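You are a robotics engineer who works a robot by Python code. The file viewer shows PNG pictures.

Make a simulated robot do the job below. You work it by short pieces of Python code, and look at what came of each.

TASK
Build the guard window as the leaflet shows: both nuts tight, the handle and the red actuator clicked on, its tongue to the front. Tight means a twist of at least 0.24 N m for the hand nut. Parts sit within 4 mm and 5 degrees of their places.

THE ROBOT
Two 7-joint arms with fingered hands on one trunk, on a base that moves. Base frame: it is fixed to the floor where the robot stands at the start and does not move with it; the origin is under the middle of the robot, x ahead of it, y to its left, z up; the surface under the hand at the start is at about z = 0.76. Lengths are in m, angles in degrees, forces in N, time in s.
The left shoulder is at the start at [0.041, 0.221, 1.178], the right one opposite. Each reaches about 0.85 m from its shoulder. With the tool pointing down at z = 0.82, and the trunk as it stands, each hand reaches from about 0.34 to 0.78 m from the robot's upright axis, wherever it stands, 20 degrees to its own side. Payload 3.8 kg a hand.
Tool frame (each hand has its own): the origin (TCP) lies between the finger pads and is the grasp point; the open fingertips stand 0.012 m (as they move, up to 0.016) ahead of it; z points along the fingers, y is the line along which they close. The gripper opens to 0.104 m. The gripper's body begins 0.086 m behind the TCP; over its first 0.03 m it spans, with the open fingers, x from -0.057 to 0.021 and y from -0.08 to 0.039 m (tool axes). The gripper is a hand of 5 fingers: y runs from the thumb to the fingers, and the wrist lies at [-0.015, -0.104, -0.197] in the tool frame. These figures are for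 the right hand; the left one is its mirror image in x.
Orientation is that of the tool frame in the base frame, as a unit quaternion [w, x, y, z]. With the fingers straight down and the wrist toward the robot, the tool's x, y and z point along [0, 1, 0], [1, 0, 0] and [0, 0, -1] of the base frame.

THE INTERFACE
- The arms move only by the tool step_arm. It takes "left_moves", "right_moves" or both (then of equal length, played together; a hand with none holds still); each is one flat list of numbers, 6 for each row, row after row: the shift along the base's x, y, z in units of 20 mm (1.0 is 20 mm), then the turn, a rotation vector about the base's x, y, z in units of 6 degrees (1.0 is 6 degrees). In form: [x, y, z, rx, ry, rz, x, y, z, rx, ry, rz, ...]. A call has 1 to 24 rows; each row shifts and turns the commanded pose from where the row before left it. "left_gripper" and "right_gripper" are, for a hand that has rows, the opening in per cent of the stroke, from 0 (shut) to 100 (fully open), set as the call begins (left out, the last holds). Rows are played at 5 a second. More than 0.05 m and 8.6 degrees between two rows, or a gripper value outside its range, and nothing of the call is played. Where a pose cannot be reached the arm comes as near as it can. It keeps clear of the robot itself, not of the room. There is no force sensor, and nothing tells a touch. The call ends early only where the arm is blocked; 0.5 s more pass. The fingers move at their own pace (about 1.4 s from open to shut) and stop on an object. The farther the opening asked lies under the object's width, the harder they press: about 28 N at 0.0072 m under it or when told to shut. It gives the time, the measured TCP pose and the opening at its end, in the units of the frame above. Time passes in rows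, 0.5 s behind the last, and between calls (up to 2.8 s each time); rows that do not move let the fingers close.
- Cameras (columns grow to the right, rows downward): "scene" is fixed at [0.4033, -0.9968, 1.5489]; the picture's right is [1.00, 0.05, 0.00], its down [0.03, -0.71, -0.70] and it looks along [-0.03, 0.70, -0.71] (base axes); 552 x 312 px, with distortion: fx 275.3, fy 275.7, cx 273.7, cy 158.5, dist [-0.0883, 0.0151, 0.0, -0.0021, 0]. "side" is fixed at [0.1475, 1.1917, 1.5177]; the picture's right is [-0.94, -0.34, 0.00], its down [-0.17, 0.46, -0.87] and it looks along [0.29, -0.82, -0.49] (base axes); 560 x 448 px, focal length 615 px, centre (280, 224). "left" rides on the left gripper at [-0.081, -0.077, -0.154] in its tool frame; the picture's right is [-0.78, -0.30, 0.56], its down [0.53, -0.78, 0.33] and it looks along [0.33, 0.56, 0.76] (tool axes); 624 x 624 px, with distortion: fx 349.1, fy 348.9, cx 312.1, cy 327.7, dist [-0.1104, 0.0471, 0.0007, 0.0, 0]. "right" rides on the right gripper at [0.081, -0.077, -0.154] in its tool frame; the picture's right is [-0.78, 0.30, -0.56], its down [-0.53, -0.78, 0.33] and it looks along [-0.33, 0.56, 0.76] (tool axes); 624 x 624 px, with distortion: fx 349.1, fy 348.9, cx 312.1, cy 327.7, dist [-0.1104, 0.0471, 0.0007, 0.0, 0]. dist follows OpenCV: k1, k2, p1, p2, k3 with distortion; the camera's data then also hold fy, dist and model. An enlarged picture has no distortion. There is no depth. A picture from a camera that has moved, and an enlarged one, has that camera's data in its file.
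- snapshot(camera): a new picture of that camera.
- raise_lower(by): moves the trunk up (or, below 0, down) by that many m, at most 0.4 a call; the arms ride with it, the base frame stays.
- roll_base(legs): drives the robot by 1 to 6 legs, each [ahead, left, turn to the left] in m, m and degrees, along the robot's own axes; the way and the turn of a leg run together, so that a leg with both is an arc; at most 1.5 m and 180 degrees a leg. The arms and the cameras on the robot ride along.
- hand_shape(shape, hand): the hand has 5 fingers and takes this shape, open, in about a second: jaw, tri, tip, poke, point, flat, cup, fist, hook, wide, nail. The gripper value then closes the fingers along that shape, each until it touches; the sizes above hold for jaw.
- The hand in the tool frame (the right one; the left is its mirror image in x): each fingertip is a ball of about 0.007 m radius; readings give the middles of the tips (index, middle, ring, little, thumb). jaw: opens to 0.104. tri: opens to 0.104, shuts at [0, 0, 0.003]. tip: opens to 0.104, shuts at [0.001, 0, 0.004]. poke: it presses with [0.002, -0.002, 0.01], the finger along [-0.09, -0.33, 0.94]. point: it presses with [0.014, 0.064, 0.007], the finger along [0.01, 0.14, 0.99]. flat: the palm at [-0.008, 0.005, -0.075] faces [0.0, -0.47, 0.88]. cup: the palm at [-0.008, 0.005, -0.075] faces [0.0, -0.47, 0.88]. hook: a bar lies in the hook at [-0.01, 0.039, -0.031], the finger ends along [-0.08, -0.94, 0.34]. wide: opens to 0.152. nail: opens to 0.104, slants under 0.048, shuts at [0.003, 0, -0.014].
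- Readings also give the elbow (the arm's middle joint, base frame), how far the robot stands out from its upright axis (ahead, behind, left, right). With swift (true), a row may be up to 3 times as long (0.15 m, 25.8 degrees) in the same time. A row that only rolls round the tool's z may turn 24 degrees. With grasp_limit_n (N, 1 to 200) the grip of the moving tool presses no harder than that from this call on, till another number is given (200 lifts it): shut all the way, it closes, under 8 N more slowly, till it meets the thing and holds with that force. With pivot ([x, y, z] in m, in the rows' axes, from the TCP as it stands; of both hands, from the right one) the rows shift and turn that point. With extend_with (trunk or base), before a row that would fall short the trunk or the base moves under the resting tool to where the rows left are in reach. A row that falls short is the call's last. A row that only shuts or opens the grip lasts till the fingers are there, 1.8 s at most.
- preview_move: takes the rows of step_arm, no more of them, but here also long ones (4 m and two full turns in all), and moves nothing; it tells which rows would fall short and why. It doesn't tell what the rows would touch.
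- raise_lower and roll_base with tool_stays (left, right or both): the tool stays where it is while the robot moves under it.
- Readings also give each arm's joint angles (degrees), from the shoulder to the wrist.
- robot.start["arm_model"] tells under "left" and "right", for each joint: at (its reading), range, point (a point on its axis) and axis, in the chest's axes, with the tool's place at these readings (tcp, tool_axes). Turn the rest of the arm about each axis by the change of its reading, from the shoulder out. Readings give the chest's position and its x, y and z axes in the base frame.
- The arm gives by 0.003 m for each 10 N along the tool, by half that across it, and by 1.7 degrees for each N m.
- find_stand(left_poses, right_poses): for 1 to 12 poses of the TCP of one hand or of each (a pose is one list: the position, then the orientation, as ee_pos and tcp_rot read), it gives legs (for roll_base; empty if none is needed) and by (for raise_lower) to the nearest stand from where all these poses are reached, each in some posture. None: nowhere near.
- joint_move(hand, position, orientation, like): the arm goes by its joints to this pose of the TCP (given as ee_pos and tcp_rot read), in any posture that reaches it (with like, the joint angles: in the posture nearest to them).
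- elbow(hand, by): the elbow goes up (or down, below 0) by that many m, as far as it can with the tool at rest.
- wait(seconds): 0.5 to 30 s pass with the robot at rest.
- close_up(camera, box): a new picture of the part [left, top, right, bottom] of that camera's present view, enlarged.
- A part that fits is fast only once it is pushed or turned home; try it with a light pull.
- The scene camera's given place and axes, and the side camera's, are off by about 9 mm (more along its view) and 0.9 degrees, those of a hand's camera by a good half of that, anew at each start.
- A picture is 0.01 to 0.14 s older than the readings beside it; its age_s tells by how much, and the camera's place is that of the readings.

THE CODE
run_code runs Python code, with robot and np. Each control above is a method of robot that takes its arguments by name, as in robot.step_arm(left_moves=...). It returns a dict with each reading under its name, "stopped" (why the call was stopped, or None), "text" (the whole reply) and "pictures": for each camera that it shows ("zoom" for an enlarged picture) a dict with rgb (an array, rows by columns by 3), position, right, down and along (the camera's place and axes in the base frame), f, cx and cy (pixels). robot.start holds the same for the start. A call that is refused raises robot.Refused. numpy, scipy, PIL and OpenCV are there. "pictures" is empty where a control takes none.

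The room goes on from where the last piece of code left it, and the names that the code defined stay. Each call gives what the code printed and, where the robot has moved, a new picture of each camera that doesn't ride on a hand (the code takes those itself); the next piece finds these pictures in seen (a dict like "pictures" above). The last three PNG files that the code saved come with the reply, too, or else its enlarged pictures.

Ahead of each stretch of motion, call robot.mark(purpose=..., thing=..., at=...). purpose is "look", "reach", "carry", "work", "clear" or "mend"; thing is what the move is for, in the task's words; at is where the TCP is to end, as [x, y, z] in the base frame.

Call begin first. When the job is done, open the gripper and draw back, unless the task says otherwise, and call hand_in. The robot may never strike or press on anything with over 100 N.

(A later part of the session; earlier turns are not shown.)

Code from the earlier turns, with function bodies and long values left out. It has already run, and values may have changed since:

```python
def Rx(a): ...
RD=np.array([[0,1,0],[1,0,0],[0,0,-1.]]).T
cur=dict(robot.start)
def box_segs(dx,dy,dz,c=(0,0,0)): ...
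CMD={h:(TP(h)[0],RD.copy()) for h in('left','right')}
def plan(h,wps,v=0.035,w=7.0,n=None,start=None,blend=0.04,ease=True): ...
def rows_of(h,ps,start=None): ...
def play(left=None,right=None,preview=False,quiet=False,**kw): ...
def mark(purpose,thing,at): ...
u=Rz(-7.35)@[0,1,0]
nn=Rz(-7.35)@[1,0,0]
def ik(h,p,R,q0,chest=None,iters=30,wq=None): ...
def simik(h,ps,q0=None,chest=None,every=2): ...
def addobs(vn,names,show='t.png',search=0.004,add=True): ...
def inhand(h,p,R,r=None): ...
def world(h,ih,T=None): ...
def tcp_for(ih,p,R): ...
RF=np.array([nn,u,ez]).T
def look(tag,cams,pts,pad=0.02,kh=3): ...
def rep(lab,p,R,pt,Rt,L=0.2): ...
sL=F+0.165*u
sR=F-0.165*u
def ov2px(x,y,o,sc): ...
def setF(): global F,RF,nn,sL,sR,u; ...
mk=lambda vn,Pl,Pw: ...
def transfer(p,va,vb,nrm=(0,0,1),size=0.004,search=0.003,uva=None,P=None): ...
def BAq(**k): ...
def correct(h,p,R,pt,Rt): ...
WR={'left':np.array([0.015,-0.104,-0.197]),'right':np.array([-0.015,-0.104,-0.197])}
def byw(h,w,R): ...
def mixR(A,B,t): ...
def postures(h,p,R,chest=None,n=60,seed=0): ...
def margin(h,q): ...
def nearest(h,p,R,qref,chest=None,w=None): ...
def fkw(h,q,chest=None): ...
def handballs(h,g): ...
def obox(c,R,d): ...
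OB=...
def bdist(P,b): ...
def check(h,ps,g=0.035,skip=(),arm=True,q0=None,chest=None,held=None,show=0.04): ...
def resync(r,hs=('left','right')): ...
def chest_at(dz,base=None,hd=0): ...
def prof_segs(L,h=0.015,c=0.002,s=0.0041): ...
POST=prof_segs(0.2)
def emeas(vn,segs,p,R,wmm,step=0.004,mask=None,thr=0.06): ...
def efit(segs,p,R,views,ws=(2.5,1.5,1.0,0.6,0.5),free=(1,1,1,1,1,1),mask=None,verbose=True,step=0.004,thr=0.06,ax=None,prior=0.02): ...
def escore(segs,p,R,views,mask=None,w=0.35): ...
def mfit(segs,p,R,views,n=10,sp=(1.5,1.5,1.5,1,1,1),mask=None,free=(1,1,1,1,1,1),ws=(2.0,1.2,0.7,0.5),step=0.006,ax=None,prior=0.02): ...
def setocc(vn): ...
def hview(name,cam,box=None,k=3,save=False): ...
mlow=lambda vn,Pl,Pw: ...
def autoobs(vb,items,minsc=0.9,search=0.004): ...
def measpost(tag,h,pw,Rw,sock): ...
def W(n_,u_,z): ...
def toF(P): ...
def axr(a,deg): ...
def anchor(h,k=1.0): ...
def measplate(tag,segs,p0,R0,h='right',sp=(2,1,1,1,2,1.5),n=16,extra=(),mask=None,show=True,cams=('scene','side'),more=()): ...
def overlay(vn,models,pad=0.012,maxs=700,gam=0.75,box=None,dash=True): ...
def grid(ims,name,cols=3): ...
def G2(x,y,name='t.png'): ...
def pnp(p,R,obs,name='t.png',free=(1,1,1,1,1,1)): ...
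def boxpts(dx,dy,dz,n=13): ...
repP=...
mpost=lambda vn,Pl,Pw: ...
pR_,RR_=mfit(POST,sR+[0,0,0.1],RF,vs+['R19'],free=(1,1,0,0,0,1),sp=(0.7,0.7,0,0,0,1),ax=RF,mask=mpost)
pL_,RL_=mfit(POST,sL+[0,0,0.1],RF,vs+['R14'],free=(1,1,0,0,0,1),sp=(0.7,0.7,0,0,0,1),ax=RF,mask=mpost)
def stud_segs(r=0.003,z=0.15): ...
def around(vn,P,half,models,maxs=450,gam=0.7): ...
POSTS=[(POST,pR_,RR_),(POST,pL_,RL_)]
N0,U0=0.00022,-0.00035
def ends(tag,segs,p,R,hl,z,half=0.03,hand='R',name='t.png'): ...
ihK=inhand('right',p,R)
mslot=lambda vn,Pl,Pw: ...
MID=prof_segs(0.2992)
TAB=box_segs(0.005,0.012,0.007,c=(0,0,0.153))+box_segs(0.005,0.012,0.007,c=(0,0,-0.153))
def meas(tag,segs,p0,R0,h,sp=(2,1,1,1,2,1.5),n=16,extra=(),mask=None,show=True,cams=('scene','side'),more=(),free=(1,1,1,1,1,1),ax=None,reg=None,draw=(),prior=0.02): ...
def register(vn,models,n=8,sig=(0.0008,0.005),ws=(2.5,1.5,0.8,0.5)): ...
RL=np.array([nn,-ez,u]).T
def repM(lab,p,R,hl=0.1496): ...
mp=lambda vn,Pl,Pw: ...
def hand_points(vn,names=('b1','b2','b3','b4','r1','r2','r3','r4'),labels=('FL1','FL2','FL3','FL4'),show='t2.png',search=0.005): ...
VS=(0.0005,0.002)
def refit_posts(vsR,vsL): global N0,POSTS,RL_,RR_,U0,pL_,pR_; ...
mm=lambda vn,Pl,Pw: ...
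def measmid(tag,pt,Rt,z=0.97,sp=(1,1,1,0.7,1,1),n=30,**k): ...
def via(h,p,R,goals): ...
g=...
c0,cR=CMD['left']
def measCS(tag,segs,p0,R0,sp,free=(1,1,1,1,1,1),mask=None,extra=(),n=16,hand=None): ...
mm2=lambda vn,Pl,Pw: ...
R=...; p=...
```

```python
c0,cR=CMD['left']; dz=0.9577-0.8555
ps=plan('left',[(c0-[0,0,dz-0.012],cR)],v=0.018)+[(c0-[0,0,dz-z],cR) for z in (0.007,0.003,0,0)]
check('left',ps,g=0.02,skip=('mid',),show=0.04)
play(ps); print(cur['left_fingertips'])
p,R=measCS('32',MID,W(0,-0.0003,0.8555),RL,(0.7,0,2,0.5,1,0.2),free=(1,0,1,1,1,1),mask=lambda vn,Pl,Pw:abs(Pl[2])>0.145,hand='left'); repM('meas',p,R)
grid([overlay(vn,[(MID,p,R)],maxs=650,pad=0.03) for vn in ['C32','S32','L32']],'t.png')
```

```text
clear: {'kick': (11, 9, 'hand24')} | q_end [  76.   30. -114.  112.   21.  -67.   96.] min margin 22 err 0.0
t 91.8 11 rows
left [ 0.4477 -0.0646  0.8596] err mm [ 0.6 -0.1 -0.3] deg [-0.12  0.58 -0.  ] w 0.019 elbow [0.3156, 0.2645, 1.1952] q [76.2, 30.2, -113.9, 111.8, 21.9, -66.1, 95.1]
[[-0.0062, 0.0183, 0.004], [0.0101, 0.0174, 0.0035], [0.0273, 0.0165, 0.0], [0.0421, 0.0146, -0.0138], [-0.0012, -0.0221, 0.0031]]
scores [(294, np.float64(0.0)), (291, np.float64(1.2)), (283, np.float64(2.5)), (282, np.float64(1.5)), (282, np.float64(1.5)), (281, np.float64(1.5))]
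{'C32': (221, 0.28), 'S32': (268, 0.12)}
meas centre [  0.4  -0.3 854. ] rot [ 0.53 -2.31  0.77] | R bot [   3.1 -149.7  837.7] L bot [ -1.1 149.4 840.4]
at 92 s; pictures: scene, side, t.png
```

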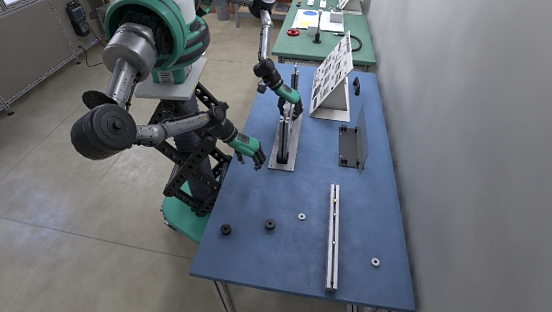

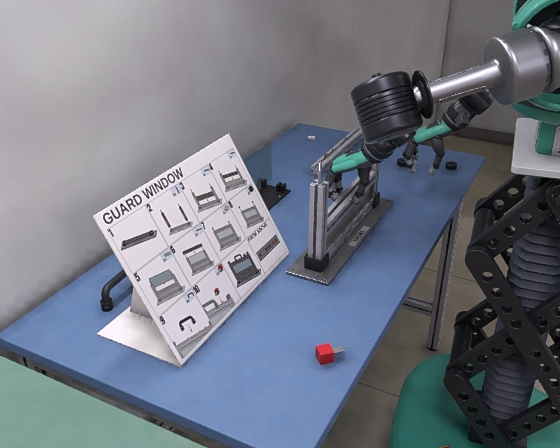

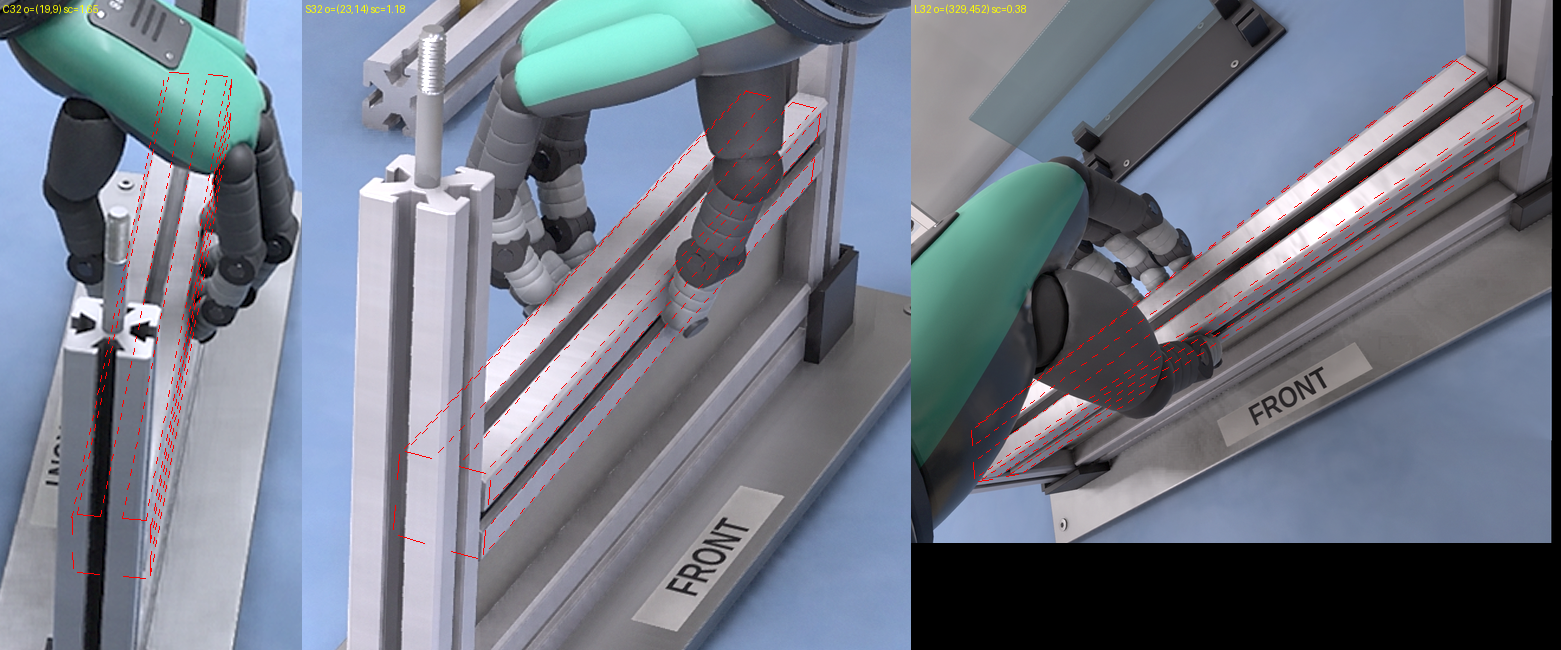

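```python
c0,cR=CMD['left']
play([(c0-[0,0,z],cR) for z in (0.003,0.006,0.008)]); print(cur['left_fingertips'])
p,R=measCS('33',MID,W(0,-0.0003,0.851),RL,(0.7,0,2,0.5,0,0.2),free=(1,0,1,1,0,1),mask=lambda vn,Pl,Pw:abs(Pl[2])>0.145); repM('meas',p,R)
# plan: left hand out, pane with the right hand
PANE=box_segs(0.004,0.3136,0.116)
pP=np.array([0.7405,-0.1272,0.8245]); RP=RF.copy()
pP,RP=mfit(PANE,pP,RP,['C0','L0','R0','L1','R17','L26'],sp=(1,1,1,0.2,1,0.2),ax=RF,n=10); repP('pane',pP,RP,hh=0.058)
grid([overlay(vn,[(PANE,pP,RP)],maxs=650,pad=0.02) for vn in ['C0','L0','L1','R17']],'t.png',4)
```

```text
t 92.7 3 rows
left [ 0.4488 -0.0658  0.8569] err mm [ 1.7 -1.3  5. ] deg [-0.13  0.42 -0.08] w 0.0191 elbow [0.3169, 0.2626, 1.1901] q [75.6, 29.9, -113.8, 111.1, 21.4, -65.9, 95.1]
[[-0.0062, 0.0183, 0.004], [0.0101, 0.0174, 0.0035], [0.0273, 0.0165, 0.0], [0.0421, 0.0146, -0.0138], [-0.0012, -0.0221, 0.0031]]
scores [(298, np.float64(0.0)), (296, np.float64(0.1)), (296, np.float64(0.1)), (295, np.float64(0.1)), (295, np.float64(0.1)), (293, np.float64(0.1))]
{'C33': (196, 0.34), 'S33': (272, 0.14)}
meas centre [ -0.3  -0.3 853.3] rot [ 0.12 -0.    0.14] | R bot [   0.1 -149.9  838. ] L bot [ -0.7 149.3 838.6]
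scores [(794, np.float64(0.0)), (792, np.float64(0.0)), (792, np.float64(0.0)), (792, np.float64(0.0)), (792, np.float64(0.0)), (792, np.float64(0.0))]
{'C0': (308, 0.5), 'L0': (280, 0.07), 'R0': (236, 0.15), 'L1': (245, 0.17), 'R17': (194, 0.22), 'L26': (241, 0.15)}
pane centre [301.7 -29.9 823.6] rot [0.06 0.7  0.04] | R bot [ 301.1 -186.6  765.5] L bot [300.9 127.  765.8] R top [ 302.5 -186.7  881.5] L top [302.3 126.9 881.8]
at 93 s; pictures: scene, side
```

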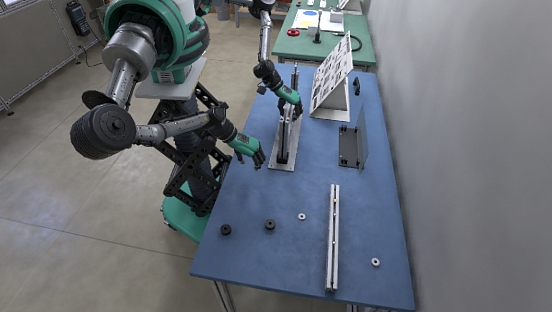

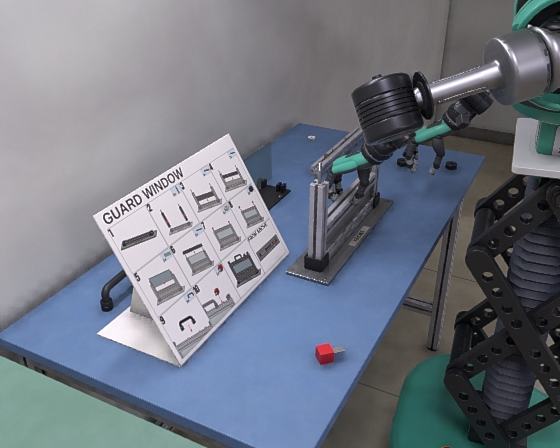

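```python
OB['mid']=obox(W(0,0,0.853),RF,[0.03,0.3,0.03]); OB['pane']=obox(pP,RP,[0.004,0.314,0.116])
c0,cR=CMD['left']
lp=plan('left',[(c0+[0,0,0.055],cR,0.03),(W(-0.1,0.03,0.90),cR,0.05),(W(-0.1,0.25,0.87),RD,0.08),(np.array([0.275,0.4,0.9]),RD)],v=0.04)
check('left',lp[1:],g=0.035,show=0.05); play(lp,preview=True); simik('left',lp,every=3)
Rin=ihK[1]; ang=np.degrees(np.arctan2(-Rin[2,1],Rin[0,1])); print(ang)
RinP=Rin@Rx(0); 
RinP=min([Rin@Rx(a) for a in np.arange(-25,25,0.1)],key=lambda X:abs(X[2,1])); print(RinP)
RgP=RP@RinP.T; gP=pP+RP@np.array([0,0.004,0.058-0.019]); gP=gP+RgP[:,1]*0.001; print(gP,RgP)
ch=chest_at(0.03)
st=(CMD['right'][0]-[0,0,0.066],CMD['right'][1]); q0=ik('right',*st,cur['right_joint angles'],ch)[0]
wP=[(W(-0.085,-0.31,0.86),RD,0.04),(W(0.06,-0.30,0.97),mixR(RD,RgP,0.5),0.08),(gP+[-0.04,-0.05,0.10],RgP,0.05),(gP+[0,0,0.045],RgP)]
rp=plan('right',wP+[(gP,RgP)],start=st,v=0.04)
check('right',rp,g=0.022,show=0.06,q0=q0,chest=ch); simik('right',rp,q0,ch,every=2)
```

```text
clear: {'postL': (34, 6, 'hand2'), 'mid': (24, 1, 'hand0'), 'kick': (49, 1, 'hand0')} | q_end [  56.  121. -105.  124.   44.   -6.   39.] min margin 6 err 0.0
16 rows; every row is in reach
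left fingertips at the last pose, as now bent (base frame): [[0.294, 0.393, 0.896], [0.293, 0.41, 0.896], [0.292, 0.427, 0.9], [0.29, 0.442, 0.913], [0.255, 0.399, 0.897]]
0 [ 0.447 -0.065  0.873] [  77.   31. -113.  113.   23.  -67.   95.] err 0.0 elbow [0.316 0.267 1.201] wrist [ 0.341 -0.033  1.067]
3 [ 0.367 -0.017  0.9  ] [  79.   43. -118.  134.   16.  -75.   99.] err 0.0 elbow [0.285 0.321 1.212] wrist [0.261 0.015 1.094]
6 [0.365 0.095 0.885] [  81.   67. -126.  138.    8.  -62.   95.] err 0.0 elbow [0.194 0.401 1.237] wrist [0.259 0.118 1.08 ]
9 [0.364 0.21  0.875] [  85.   90. -130.  134.   10.  -45.   83.] err 0.0 elbow [0.083 0.433 1.257] wrist [0.26  0.226 1.073]
12 [0.318 0.316 0.887] [  79.  114. -122.  131.   25.  -25.   55.] err 0.0 elbow [-0.033  0.419  1.285] wrist [0.214 0.331 1.085]
15 [0.275 0.4   0.9  ] [  56.  121. -105.  124.   44.   -6.   39.] err 0.0 elbow [-0.044  0.406  1.347] wrist [0.171 0.415 1.097]
15.267368294605742
[[-0.1858  0.9822 -0.0269]
 [ 0.9727  0.1877  0.1363]
 [ 0.139  -0.0008 -0.9903]]
[ 0.7431 -0.1237  0.8627] [[-0.0606  0.9902  0.1258]
 [ 0.9979  0.0631 -0.0158]
 [-0.0236  0.1246 -0.9919]]
clear: {'table': (25, 0, 'hand0'), 'pane': (10, 18, 'hand24'), 'studR': (20, 18, 'fore')} | q_end [ 65.   9. -63.  51.  25. -53.  44.] min margin 0 err 23.8
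0 [ 0.314 -0.324  0.797] [-12.  87. -42. 143.  -6. -55.  91.] err 0.0 elbow [ 0.089 -0.591  1.17 ] wrist [ 0.21  -0.339  0.995]
2 [ 0.333 -0.354  0.863] [ 23. 102. -63. 144.  16. -41.  84.] err 23.8 elbow [ 0.079 -0.592  1.245] wrist [ 0.25  -0.388  1.051]
4 [ 0.391 -0.36   0.912] [ 38. 100. -61. 144.  35. -47.  70.] err 8.1 elbow [ 0.075 -0.592  1.238] wrist [ 0.29  -0.381  1.105]
6 [ 0.454 -0.355  0.952] [ 42.  91. -52. 138.  45. -56.  60.] err 0.0 elbow [ 0.103 -0.593  1.206] wrist [ 0.339 -0.372  1.143]
8 [ 0.52  -0.322  0.968] [ 47.  72. -49. 127.  44. -68.  53.] err 0.0 elbow [ 0.168 -0.571  1.14 ] wrist [ 0.401 -0.339  1.157]
10 [ 0.579 -0.274  0.967] [ 53.  55. -52. 115.  38. -73.  49.] err 0.0 elbow [ 0.231 -0.525  1.099] wrist [ 0.457 -0.292  1.154]
12 [ 0.638 -0.227  0.965] [ 59.  40. -56. 100.  34. -74.  47.] err 0.0 elbow [ 0.283 -0.47   1.086] wrist [ 0.514 -0.244  1.15 ]
14 [ 0.696 -0.178  0.958] [ 65.  27. -59.  82.  31. -69.  44.] err 0.0 elbow [ 0.322 -0.408  1.088] wrist [ 0.569 -0.197  1.141]
16 [ 0.737 -0.132  0.915] [ 67.  13. -62.  61.  27. -61.  43.] err 0.0 elbow [ 0.342 -0.342  1.089] wrist [ 0.609 -0.15   1.098]
18 [ 0.743 -0.124  0.863] [ 65.   9. -63.  51.  25. -53.  44.] err 0.0 elbow [ 0.339 -0.318  1.078] wrist [ 0.616 -0.142  1.046]
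at 93 s; pictures: scene, side
```

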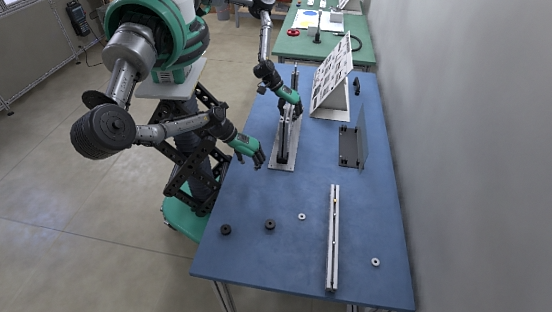

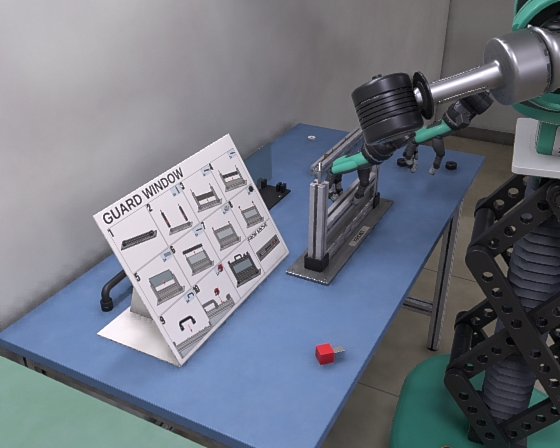

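```python
RgP=axr(nn,6)@RP@RinP.T; gP=pP+RP@np.array([0,0.003,0.058-0.015])+RgP[:,1]*0.001
print(np.linalg.norm(gP+RgP@WR['right']-fkw('right',cur['right_joint angles'])[2][1]))
wP=[(W(-0.05,-0.33,0.86),RD,0.04),(W(0.09,-0.31,0.95),mixR(RD,RgP,0.5),0.08),(gP+[-0.05,-0.06,0.09],RgP,0.05),(gP+[0,0,0.04],RgP)]
rp=plan('right',wP+[(gP,RgP)],v=0.04)
check('right',rp,g=0.022,show=0.06); simik('right',rp,every=3); play(None,rp,preview=True)
```

```text
0.6148281351135796
clear: {'pane': (10, 16, 'hand24'), 'studR': (45, 16, 'fore')} | q_end [ 58.  -1. -49.  30.  20. -36.  34.] min margin 7 err 0.0
0 [ 0.324 -0.333  0.849] [-10.  82. -43. 137.  -3. -52.  86.] err 0.0 elbow [ 0.071 -0.588  1.217] wrist [ 0.219 -0.348  1.046]
3 [ 0.411 -0.38   0.896] [ -2.  87. -34. 129.  21. -42.  72.] err 0.0 elbow [ 0.085 -0.592  1.247] wrist [ 0.301 -0.399  1.09 ]
6 [ 0.513 -0.354  0.946] [ 16.  66. -31. 118.  36. -55.  46.] err 0.0 elbow [ 0.12  -0.562  1.157] wrist [ 0.395 -0.381  1.134]
9 [ 0.601 -0.275  0.954] [ 34.  43. -39. 102.  29. -63.  40.] err 0.0 elbow [ 0.202 -0.485  1.098] wrist [ 0.477 -0.307  1.137]
12 [ 0.685 -0.191  0.952] [ 47.  23. -45.  78.  23. -59.  37.] err 0.0 elbow [ 0.274 -0.395  1.098] wrist [ 0.556 -0.228  1.131]
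15 [ 0.743 -0.125  0.885] [ 58.   1. -49.  36.  20. -40.  34.] err 0.0 elbow [ 0.315 -0.284  1.13 ] wrist [ 0.613 -0.162  1.063]
16 [ 0.743 -0.125  0.867] [ 58.  -1. -49.  30.  20. -36.  34.] err 0.0 elbow [ 0.316 -0.272  1.134] wrist [ 0.613 -0.162  1.045]
17 rows; every row is in reach
right fingertips at the last pose, as now bent (base frame): [[0.766, -0.118, 0.868], [0.767, -0.135, 0.866], [0.767, -0.152, 0.869], [0.768, -0.168, 0.88], [0.719, -0.126, 0.861]]
at 93 s; pictures: scene, side
```

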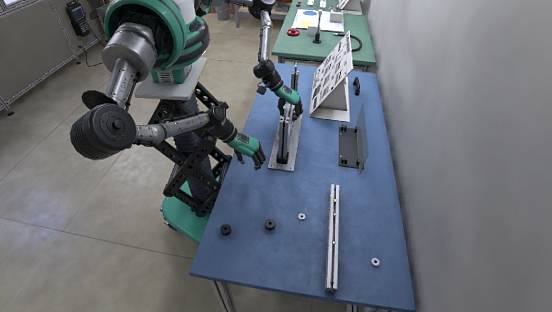

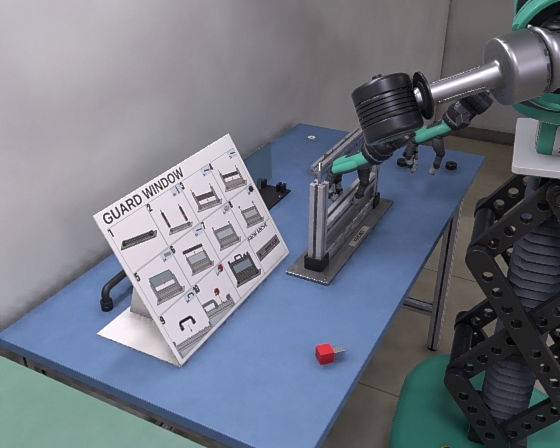

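```python
mark('clear','mid rail',lp[-1][0])
play([CMD['left']],left_gripper=55)
rp=plan('right',wP,v=0.035); rp=[CMD['right']]+rp+[rp[-1]]
mark('reach','pane',gP)
play(lp,rp)
hview('R34','right',[-30,-30,654,654],k=3)
p,R=measCS('34',MID,W(0,-0.0003,0.853),RL,(0.7,0,2,0.5,0,0.2),free=(1,0,1,1,0,1),mask=lambda vn,Pl,Pw:abs(Pl[2])>0.145,extra=[W(0,0.17,1.02),W(0,-0.17,1.02)]); repM('mid',p,R)
grid([overlay('R34',[(PANE,pP,RP)],maxs=800,pad=0.02),overlay('S34',[(MID,p,R)]+POSTS,maxs=800,pad=0.09)],'t.png')
```

```text
t 94.3 1 rows
left [ 0.4477 -0.0639  0.8516] err mm [ 0.6  0.6 -0.3] deg [-0.12  0.57  0.25] w 0.0568 elbow [0.3153, 0.266, 1.1909] q [75.1, 29.8, -114.0, 110.8, 21.0, -65.7, 95.4]
t 98.8 21 rows
left [0.2755 0.3989 0.8998] err mm [ 0.5 -1.1 -0.2] deg [-0.24  0.41  0.  ] w 0.0567 elbow [-0.0375, 0.4066, 1.3528] q [51.6, 120.7, -102.1, 123.8, 36.1, -4.8, 47.9]
right [ 0.7425 -0.1243  0.9071] err mm [-0.5  0.4  0.3] deg [-0.   0.1 -0. ] w 0.033 elbow [0.3164, -0.2962, 1.1313] q [57.2, 3.6, -48.5, 43.2, 19.9, -44.9, 34.9]
scores [(504, np.float64(0.0)), (496, np.float64(0.2)), (496, np.float64(0.1)), (495, np.float64(0.1)), (495, np.float64(0.1)), (495, np.float64(0.1))]
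{'C34': (291, 0.28), 'S34': (496, 0.37)}
mid centre [ -1.1  -0.3 853.5] rot [-0.07 -0.    0.14] | R bot [  -0.7 -149.9  838.7] L bot [ -1.5 149.3 838.3]
at 99 s; pictures: scene, side, t.png
```

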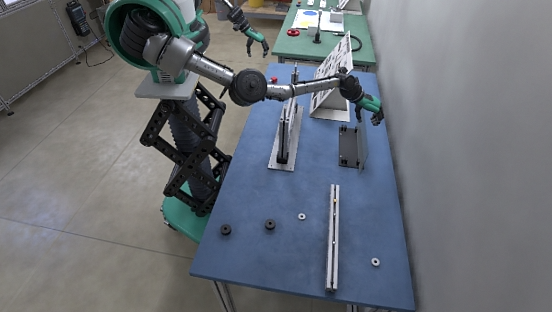

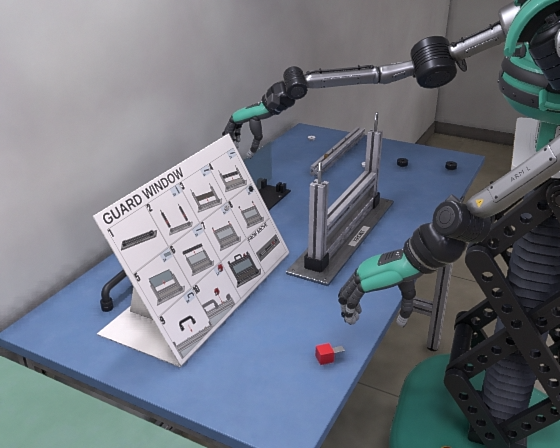

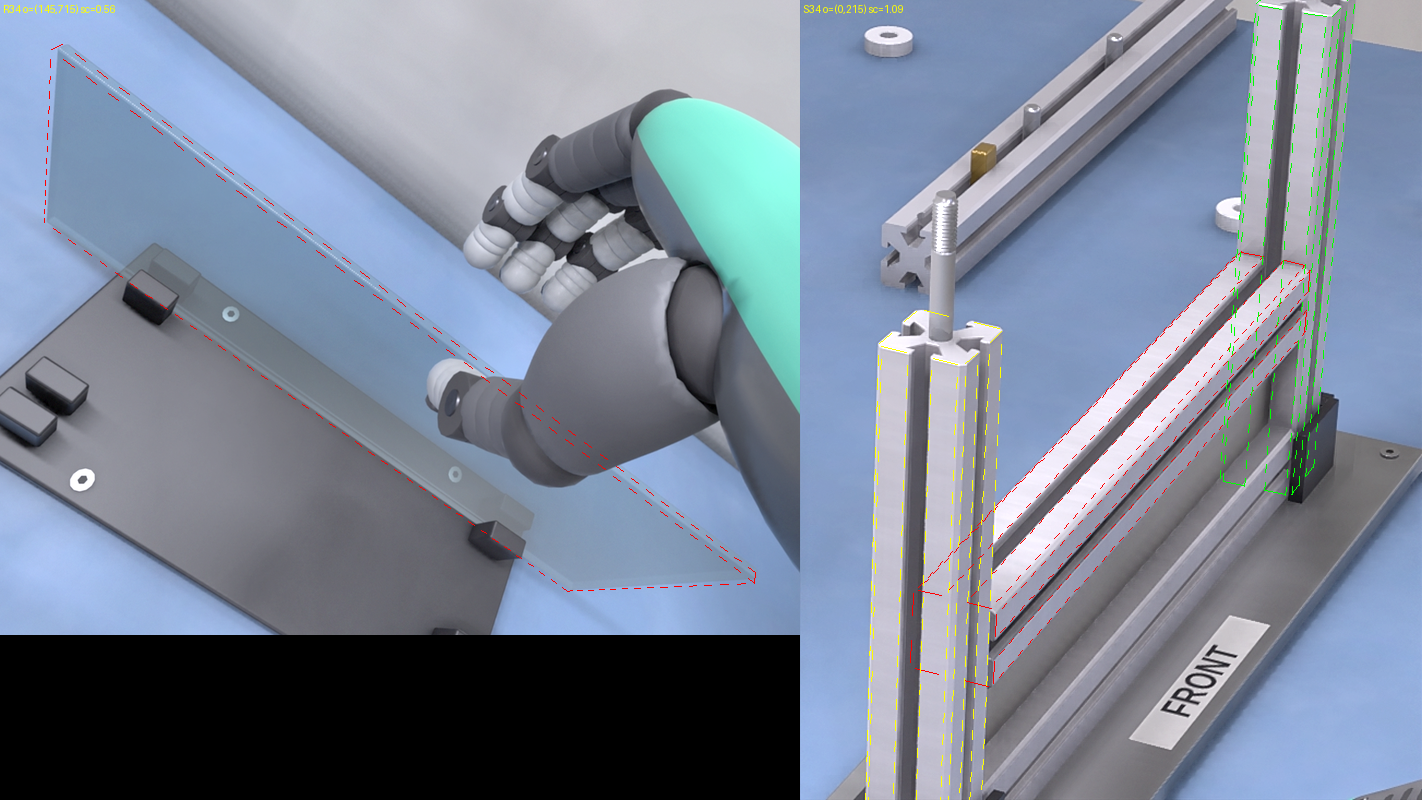

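```python
addobs('R34',['r1','r2','r4'],search=0.003,show=None); BAq(vsig=VS)
vsP=['C0','L0','R0','L1','R17','L26','R34']
for L,Hh in [(0.312,0.116),(0.313,0.116),(0.314,0.116),(0.313,0.115),(0.313,0.117)]:
    sg=box_segs(0.004,L,Hh); p,R=efit(sg,pP,RP,vsP,ws=(1.2,0.7,0.5),verbose=False); print(L,Hh,round(escore(sg,p,R,vsP,w=0.25)),toF(p))
PANE=box_segs(0.004,0.3132,0.116); pP,RP=efit(PANE,pP,RP,vsP,ws=(1.2,0.7,0.5))
play(None,plan('right',[(gP,RgP)],v=0.012),right_gripper=24); print(cur['right_fingertips'])
```

```text
r1 d mm [ 1.4 -0.6] r 1.8 | r2 d mm [ 1.3 -0.6] r 1.7 | r4 d mm [ 1.1 -0.9] r 1.7 | 
cost 44.43060285634249 304 144
scene [ 11.2 -15.5  17.8] [-0.32  0.68 -0.36] sd [1.6 1.3 1.4] [0.07 0.08 0.06]
side [-4.1  4.8  5.3] [ 0.04 -0.4  -0.32] sd [1.7 1.5 2. ] [0.06 0.07 0.06]
left [-5.5 -1.1 -0.3] [-0.22 -0.36 -0.58] sd [0.5 0.5 0.6] [0.08 0.08 0.07]
right [ 2.3 -0.7  0.4] [ 0.12  0.38 -0.05] sd [0.5 0.5 0.5] [0.09 0.09 0.08]
L0 [-0.37 -0.09  0.02] [ 0.    -0.029 -0.029]
L1 [0.06 0.02 0.28] [-0.014 -0.005  0.078]
L26 [-0.04 -0.11 -0.11] [ 0.044 -0.003 -0.008]
L5 [ 0.19  0.15 -0.2 ] [-0.065 -0.021 -0.135]
R0 [-0.12  0.   -0.  ] [ 0.069 -0.004  0.049]
R11 [ 0.24 -0.04  0.24] [ 0.022  0.067 -0.01 ]
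R14 [-0.04  0.1   0.07] [-0.013  0.06  -0.061]
R17 [ 0.25 -0.19 -0.06] [ 0.005  0.011 -0.015]
R34 [-0.27  0.11 -0.23] [-0.064 -0.075  0.029]
large: [('FL4', 'L5', [0.0, -1.4])]
F [ 0.4458 -0.0598  0.7688] heading -7.305936140294193
0.312 0.116 773 [ 0.3018 -0.0305  0.8236]
0.313 0.116 817 [ 0.3017 -0.0298  0.8236]
0.314 0.116 855 [ 0.3018 -0.0298  0.8235]
0.313 0.115 919 [ 0.3015 -0.0299  0.824 ]
0.313 0.117 773 [ 0.3017 -0.0297  0.8234]
{'C0': (311, 0.28), 'L0': (281, 0.17), 'R0': (231, 0.28), 'L1': (208, 0.13), 'R17': (143, 0.18), 'L26': (243, 0.27), 'R34': (161, 0.09)}
t 100.2 5 rows
right [ 0.744  -0.125   0.8674] err mm [ 1.  -0.3  0.6] deg [0.08 0.02 0.08] w 0.0249 elbow [0.3144, -0.2757, 1.1323] q [57.6, -0.6, -48.5, 31.5, 19.4, -36.4, 33.7]
[[0.006, 0.0199, 0.0036], [-0.0114, 0.0206, 0.0035], [-0.0281, 0.0197, 0.0005], [-0.0432, 0.0221, -0.0126], [0.0007, -0.0208, 0.0034]]
at 100 s; pictures: scene, side
```

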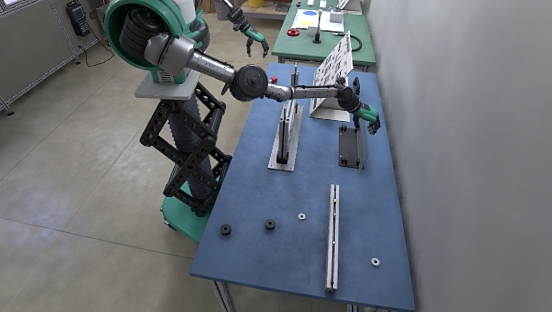

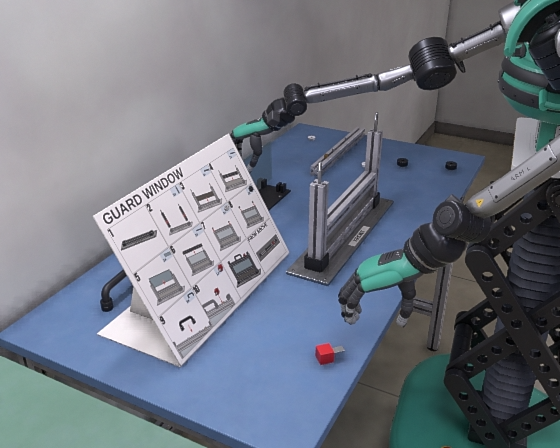

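```python
PANE=box_segs(0.004,0.3136,0.115); pP,RP=efit(PANE,pP,RP,vsP,ws=(0.7,0.5))
play(None,[CMD['right']],right_gripper=0); print(cur['right_fingertips'])
hview('R35','right',[-30,-30,654,654],k=3)
p,R=mfit(PANE,pP,RP,['R35'],sp=(1,1,0.5,0.2,1,0.5),ax=RF,prior=0.2); repP('pane',p,R,hh=0.0575); ihP=inhand('right',p,R)
overlay('R35',[(PANE,p,R)],maxs=900,pad=0.03).save('t.png')
heldP=boxpts(0.004,0.3136,0.115,25)@ihP[1].T+ihP[0]
c0,cR=CMD['right']
tp,tR=tcp_for(ihP,W(0.045,-0.003,0.987+0.0575),RF)
ps=plan('right',[(c0+[0,0,0.05],cR,0.012),(tcp_for(ihP,W(0.235,-0.06,0.99),RF)[0],tR,0.06),(tcp_for(ihP,W(0.11,-0.045,1.045),RF)[0],tR,0.04),(tp,tR)],v=0.022); ps+=[ps[-1]]*2
check('right',ps,g=0.008,held=heldP,skip=('pane',),show=0.06); print(len(ps),robot.preview_move(right_moves=rows_of('right',ps[:24]))['text'])
```

```text
{'C0': (310, 0.16), 'L0': (281, 0.08), 'R0': (232, 0.17), 'L1': (278, 0.23), 'R17': (183, 0.19), 'L26': (241, 0.23), 'R34': (166, 0.07)}
t 102.1 1 rows
right [ 0.744  -0.1251  0.8669] err mm [ 1.  -0.4  0.1] deg [0.07 0.02 0.16] w 0.0 elbow [0.3144, -0.2757, 1.1323] q [57.6, -0.6, -48.5, 31.5, 19.5, -36.3, 33.6]
[[0.0063, 0.0072, 0.0039], [-0.0124, 0.0033, 0.0027], [-0.0268, 0.0023, 0.0005], [-0.0434, 0.0028, -0.0116], [0.0004, -0.0062, 0.0019]]
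scores [(179, np.float64(0.0)), (178, np.float64(0.0)), (178, np.float64(0.0)), (178, np.float64(0.0)), (178, np.float64(0.0)), (178, np.float64(0.0))]
{'R35': (183, 0.04)}
pane centre [300.9 -29.5 823.9] rot [ 0.08  0.86 -0.05] | R bot [ 299.9 -186.2  766.2] L bot [300.1 127.4 766.6] R top [ 301.6 -186.4  881.2] L top [301.9 127.2 881.6]
clear: {'table': (18, 0, 'held'), 'leaflet': (35, 7, 'held'), 'postL': (33, 18, 'held'), 'studL': (40, 18, 'held'), 'postR': (33, 18, 'held'), 'studR': (39, 18, 'held')} | q_end [  46.   18.  -51.  121.   13. -101.   57.] min margin 14 err 0.0
21 every row is in reach
right fingertips at the last pose, as now bent (base frame): [[0.5, -0.06, 1.086], [0.498, -0.078, 1.085], [0.497, -0.093, 1.086], [0.497, -0.11, 1.097], [0.486, -0.066, 1.085]]
at 102 s; pictures: scene, side, t.png
```

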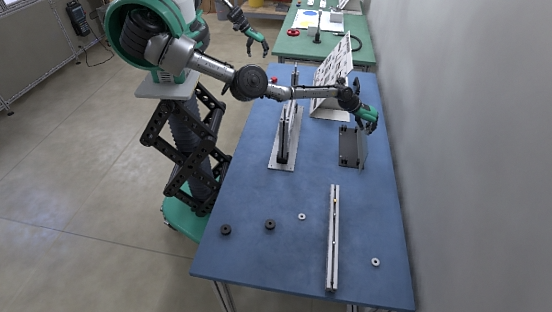

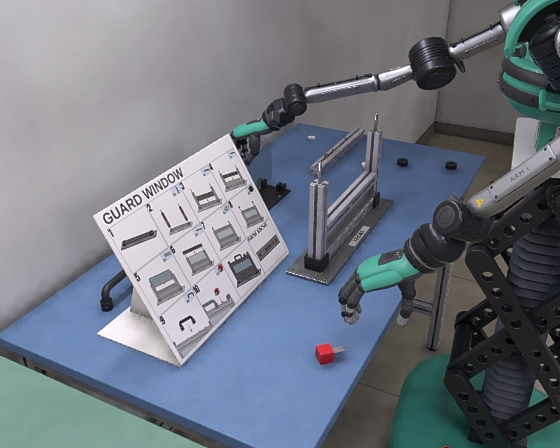

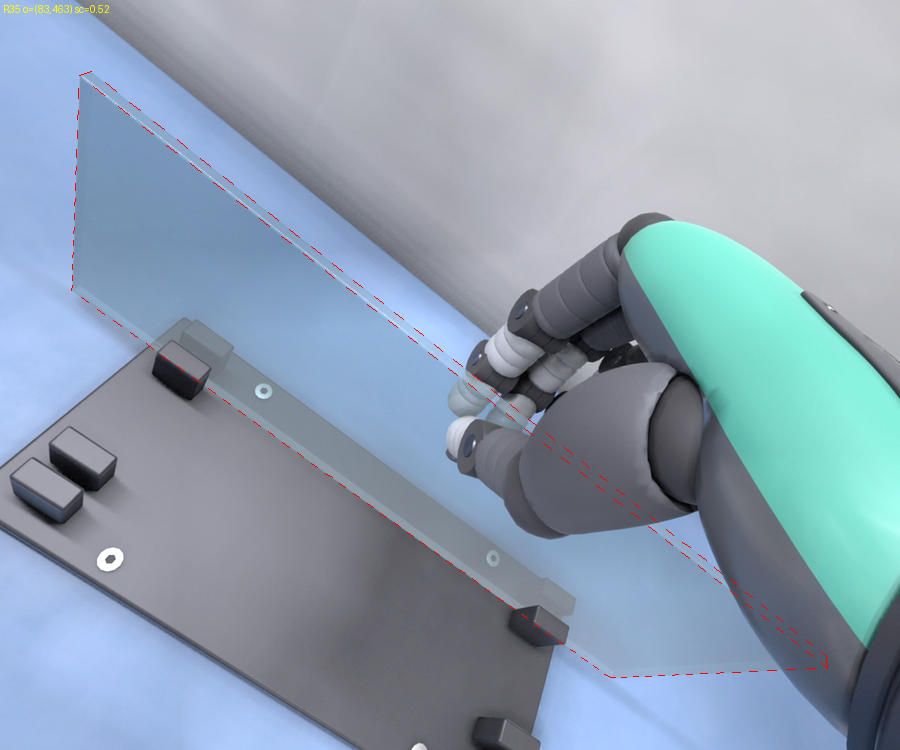

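```python
mark('carry','pane',tcp_for(ihP,W(0,0,0.86+0.0575),RF)[0])
play(None,ps); print(cur['right_fingertips'])
pw,Rw=world('right',ihP); repP('pred',pw,Rw,hh=0.0575)
p,R=meas('36',PANE,pw,Rw,'right',sp=(2,1,1,1,2.5,1.5),n=40,extra=[W(0,0.17,0.95),W(0,-0.17,0.95)]); repP('meas',p,R,hh=0.0575)
```

```text
t 106.4 21 rows
right [ 0.4931 -0.0669  1.0893] err mm [ 0.2 -0.7  1.8] deg [-0.02  0.11 -0.17] w 0.0 elbow [0.2794, -0.3751, 1.0926] q [48.0, 18.8, -52.6, 121.3, 15.0, -101.3, 58.8]
[[0.0063, 0.0072, 0.0039], [-0.0124, 0.0033, 0.0027], [-0.0279, 0.0001, 0.0005], [-0.0434, 0.0028, -0.0116], [0.0004, -0.0062, 0.0019]]
pred centre [  45.2   -3.7 1046.3] rot [-0.04  0.1  -0.17] | R bot [  44.6 -160.6  988.9] L bot [ 45.5 153.  988.7] R top [  44.8 -160.5 1103.9] L top [  45.7  153.1 1103.7]
scores [(273, np.float64(0.0)), (213, np.float64(4.6)), (190, np.float64(2.5)), (185, np.float64(1.8)), (184, np.float64(2.8)), (180, np.float64(3.4))]
{'C36': (135, 0.34), 'S36': (234, 0.14), 'R36': (158, 0.07)}
meas centre [  45.5   -1.3 1048. ] rot [-1.08  0.09 -2.49] | R bot [  38.6 -159.   993.5] L bot [ 52.2 154.2 987.5] R top [  38.8 -156.8 1108.5] L top [  52.5  156.4 1102.5]
at 106 s; pictures: scene, side, t.png
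```

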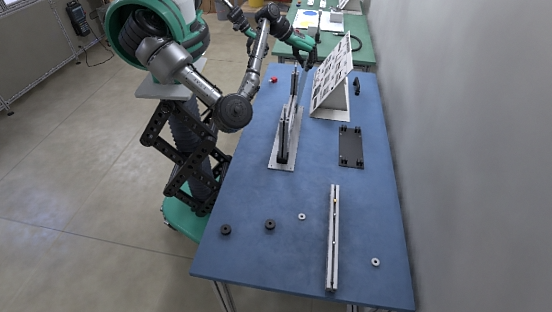

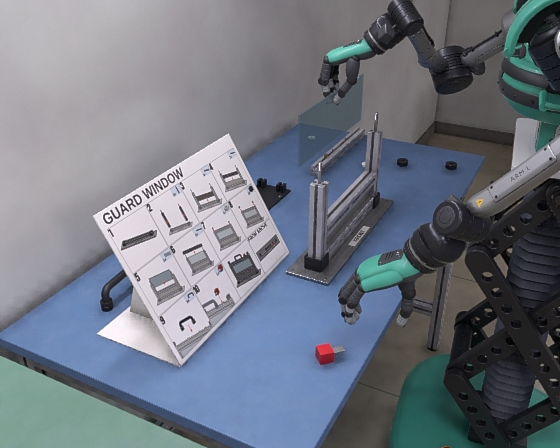

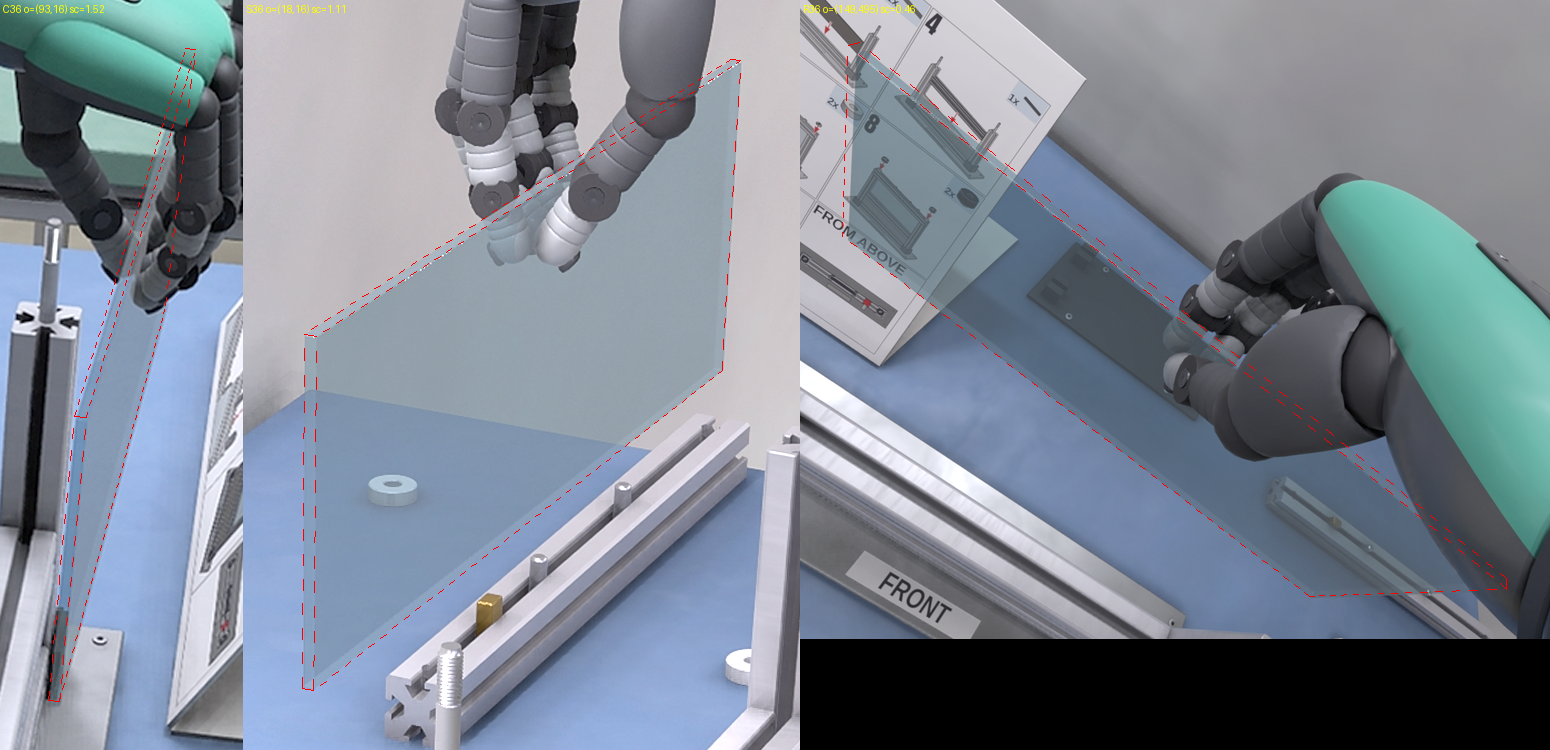

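```python
pPm,RPm=p,R; ihP=inhand('right',p,R)
vs=look('37',['scene','side'],[sR+[0,0,0.26],sR,sL,sL+[0,0,0.26]],0.04)
def fit_tops(vs,zmin=0.90):
    global pR_,RR_,pL_,RL_,POSTS,N0,U0
    m=lambda vn,Pl,Pw:Pw[2]<zmin
    pR_,RR_=mfit(POST,sR+[0,0,0.1],RF,vs,free=(1,1,0,0,0,1),sp=(0.7,1,0,0,0,1),ax=RF,mask=m); rep('postR',pR_,RR_,sR+[0,0,0.1],RF)
    pL_,RL_=mfit(POST,sL+[0,0,0.1],RF,vs,free=(1,1,0,0,0,1),sp=(0.7,1,0,0,0,1),ax=RF,mask=m); rep('postL',pL_,RL_,sL+[0,0,0.1],RF)
    POSTS=[(POST,pR_,RR_),(POST,pL_,RL_)]; m=toF((pR_+pL_)/2); N0,U0=m[0],m[1]; print(N0,U0)
fit_tops(['C20','S20']); fit_tops(vs)
PS_=POST+stud_segs(z=0.1475)
grid([around(vn,sR+[0,0,0.218],0.04,[(PS_,pR_,RR_)],maxs=400) for vn in vs]+[around(vn,sL+[0,0,0.218],0.04,[(PS_,pL_,RL_)],maxs=400) for vn in vs],'t.png',4)
```

```text
scores [(215, np.float64(0.0)), (215, np.float64(0.0)), (215, np.float64(0.0)), (215, np.float64(0.0)), (215, np.float64(0.0)), (215, np.float64(0.0))]
{'C20': (90, 0.24), 'S20': (171, 0.23)}
postR centre n,u,z [ 0.16 -0.38  0.  ] rot n,u,z [ 0.    0.   -0.53] end- [ 0.16 -0.38  0.  ] end+ [ 0.16 -0.38  0.  ]
scores [(219, np.float64(0.0)), (219, np.float64(0.0)), (219, np.float64(0.0)), (219, np.float64(0.0)), (219, np.float64(0.0)), (219, np.float64(0.0))]
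{'C20': (98, 0.46), 'S20': (154, 0.23)}
postL centre n,u,z [-0.08  0.13  0.  ] rot n,u,z [ 0.    0.   -1.25] end- [-0.08  0.13  0.  ] end+ [-0.08  0.13  0.  ]
4.245900172784511e-05 -0.0001239729046230596
scores [(189, np.float64(0.0)), (189, np.float64(0.0)), (189, np.float64(0.0)), (189, np.float64(0.0)), (189, np.float64(0.0)), (189, np.float64(0.0))]
{'C37': (90, 0.34), 'S37': (148, 0.17)}
postR centre n,u,z [ 0.23 -0.95  0.  ] rot n,u,z [ 0.    0.   -1.21] end- [ 0.23 -0.95  0.  ] end+ [ 0.23 -0.95  0.  ]
scores [(221, np.float64(0.0)), (221, np.float64(0.0)), (220, np.float64(0.0)), (220, np.float64(0.0)), (220, np.float64(0.0)), (220, np.float64(0.0))]
{'C37': (108, 0.7), 'S37': (135, 0.13)}
postL centre n,u,z [-0.13  0.25  0.  ] rot n,u,z [ 0.    0.   -0.15] end- [-0.13  0.25  0.  ] end+ [-0.13  0.25  0.  ]
5.275983733343471e-05 -0.00035097931248122076
at 106 s; pictures: t.png
```

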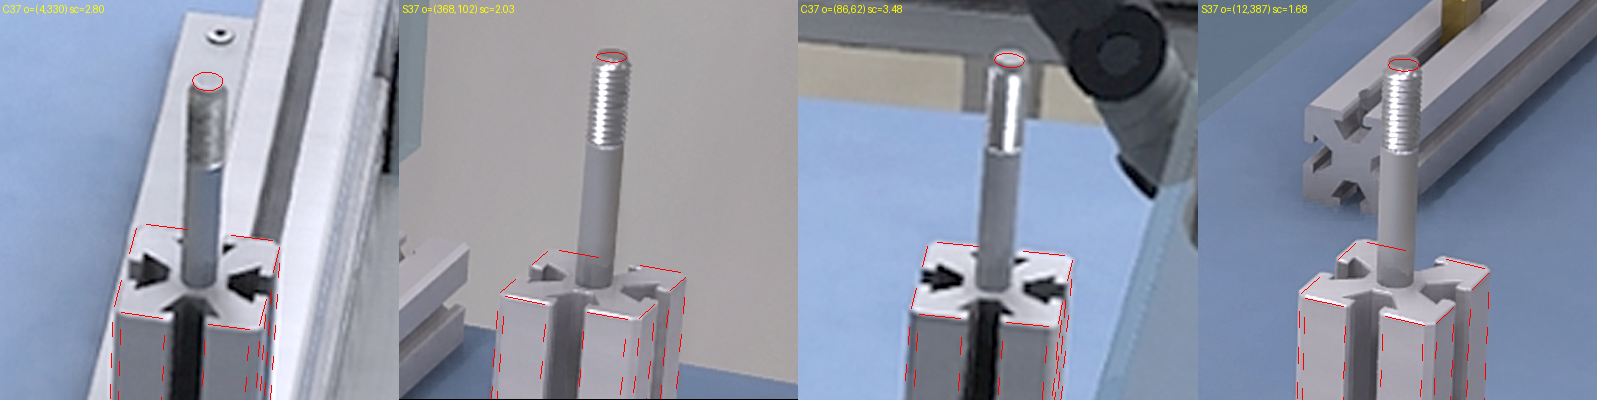

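```python
g1=correct('right',pPm,RPm,W(0.022,U0,0.984+0.0575),RF); g2=correct('right',pPm,RPm,W(0.004,U0,0.979+0.0575),RF); g3=correct('right',pPm,RPm,W(N0,U0,0.975+0.0575),RF)
ps=plan('right',[g1,g2,g3],v=0.011,w=1.3,blend=0.005); ps+=[ps[-1]]*2
play(None,ps)
def measpane(tag,p0,R0,z=0.975,mask=None,sp=(1,1,1,0.5,1,0.7),free=(1,1,1,1,1,1)):
    p,R=measCS(tag,PANE,p0,R0,sp,hand='right',mask=mask,extra=[W(0,0.18,0.93),W(0,-0.18,0.93)],n=24,free=free); repP('CS ',p,R,hh=0.0575)
    register('R'+tag,[(POST,pR_,RR_,lambda vn,Pl,Pw:Pw[2]<0.88),(POST,pL_,RL_,lambda vn,Pl,Pw:Pw[2]<0.88)],n=6)
    p,R=mfit(PANE,p,R,['C'+tag,'S'+tag,'R'+tag],sp=(0.7,0.7,0.7,0.3,0.5,0.3),ax=RF,n=10,mask=mask,free=free); repP('CSR',p,R,hh=0.0575)
    ends(tag,PANE,p,R,0.157,z); return p,R
p,R=measpane('38',W(N0,U0,0.975+0.0575),RF)
```

```text
t 108.2 8 rows
right [ 0.4479 -0.0597  1.0714] err mm [ 0.1  0.4 -0.6] deg [-0.25 -0.01  0.32] w 0.0 elbow [0.2632, -0.3845, 1.0773] q [43.2, 20.9, -55.7, 129.4, 12.2, -101.8, 60.9]
scores [(183, np.float64(0.0)), (183, np.float64(0.0)), (183, np.float64(0.0)), (183, np.float64(0.0)), (153, np.float64(4.5)), (153, np.float64(4.5))]
{'C38': (138, 0.16), 'S38': (237, 0.08)}
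CS  centre [   1.3   -2.  1031. ] rot [-0.25 -0.82  1.03] | R bot [   5.  -159.   974.2] L bot [ -0.7 154.5 972.8] R top [   3.3 -158.5 1089.2] L top [  -2.3  155.  1087.8]
reg R38 [364, 363, 363, 217] [-0.  -0.1  0.3] [-0.04  0.08  0.05]
scores [(352, np.float64(0.0)), (352, np.float64(0.0)), (352, np.float64(0.0)), (352, np.float64(0.0)), (352, np.float64(0.0)), (352, np.float64(0.0))]
{'C38': (138, 0.08), 'S38': (240, 0.21), 'R38': (181, 0.07)}
CSR centre [   1.1   -1.8 1031. ] rot [-0.27 -0.57  1.05] | R bot [   4.5 -158.8  974.3] L bot [ -1.2 154.7 972.8] R top [   3.4 -158.3 1089.3] L top [  -2.3  155.2 1087.8]
at 108 s; pictures: scene, side, t.png
```

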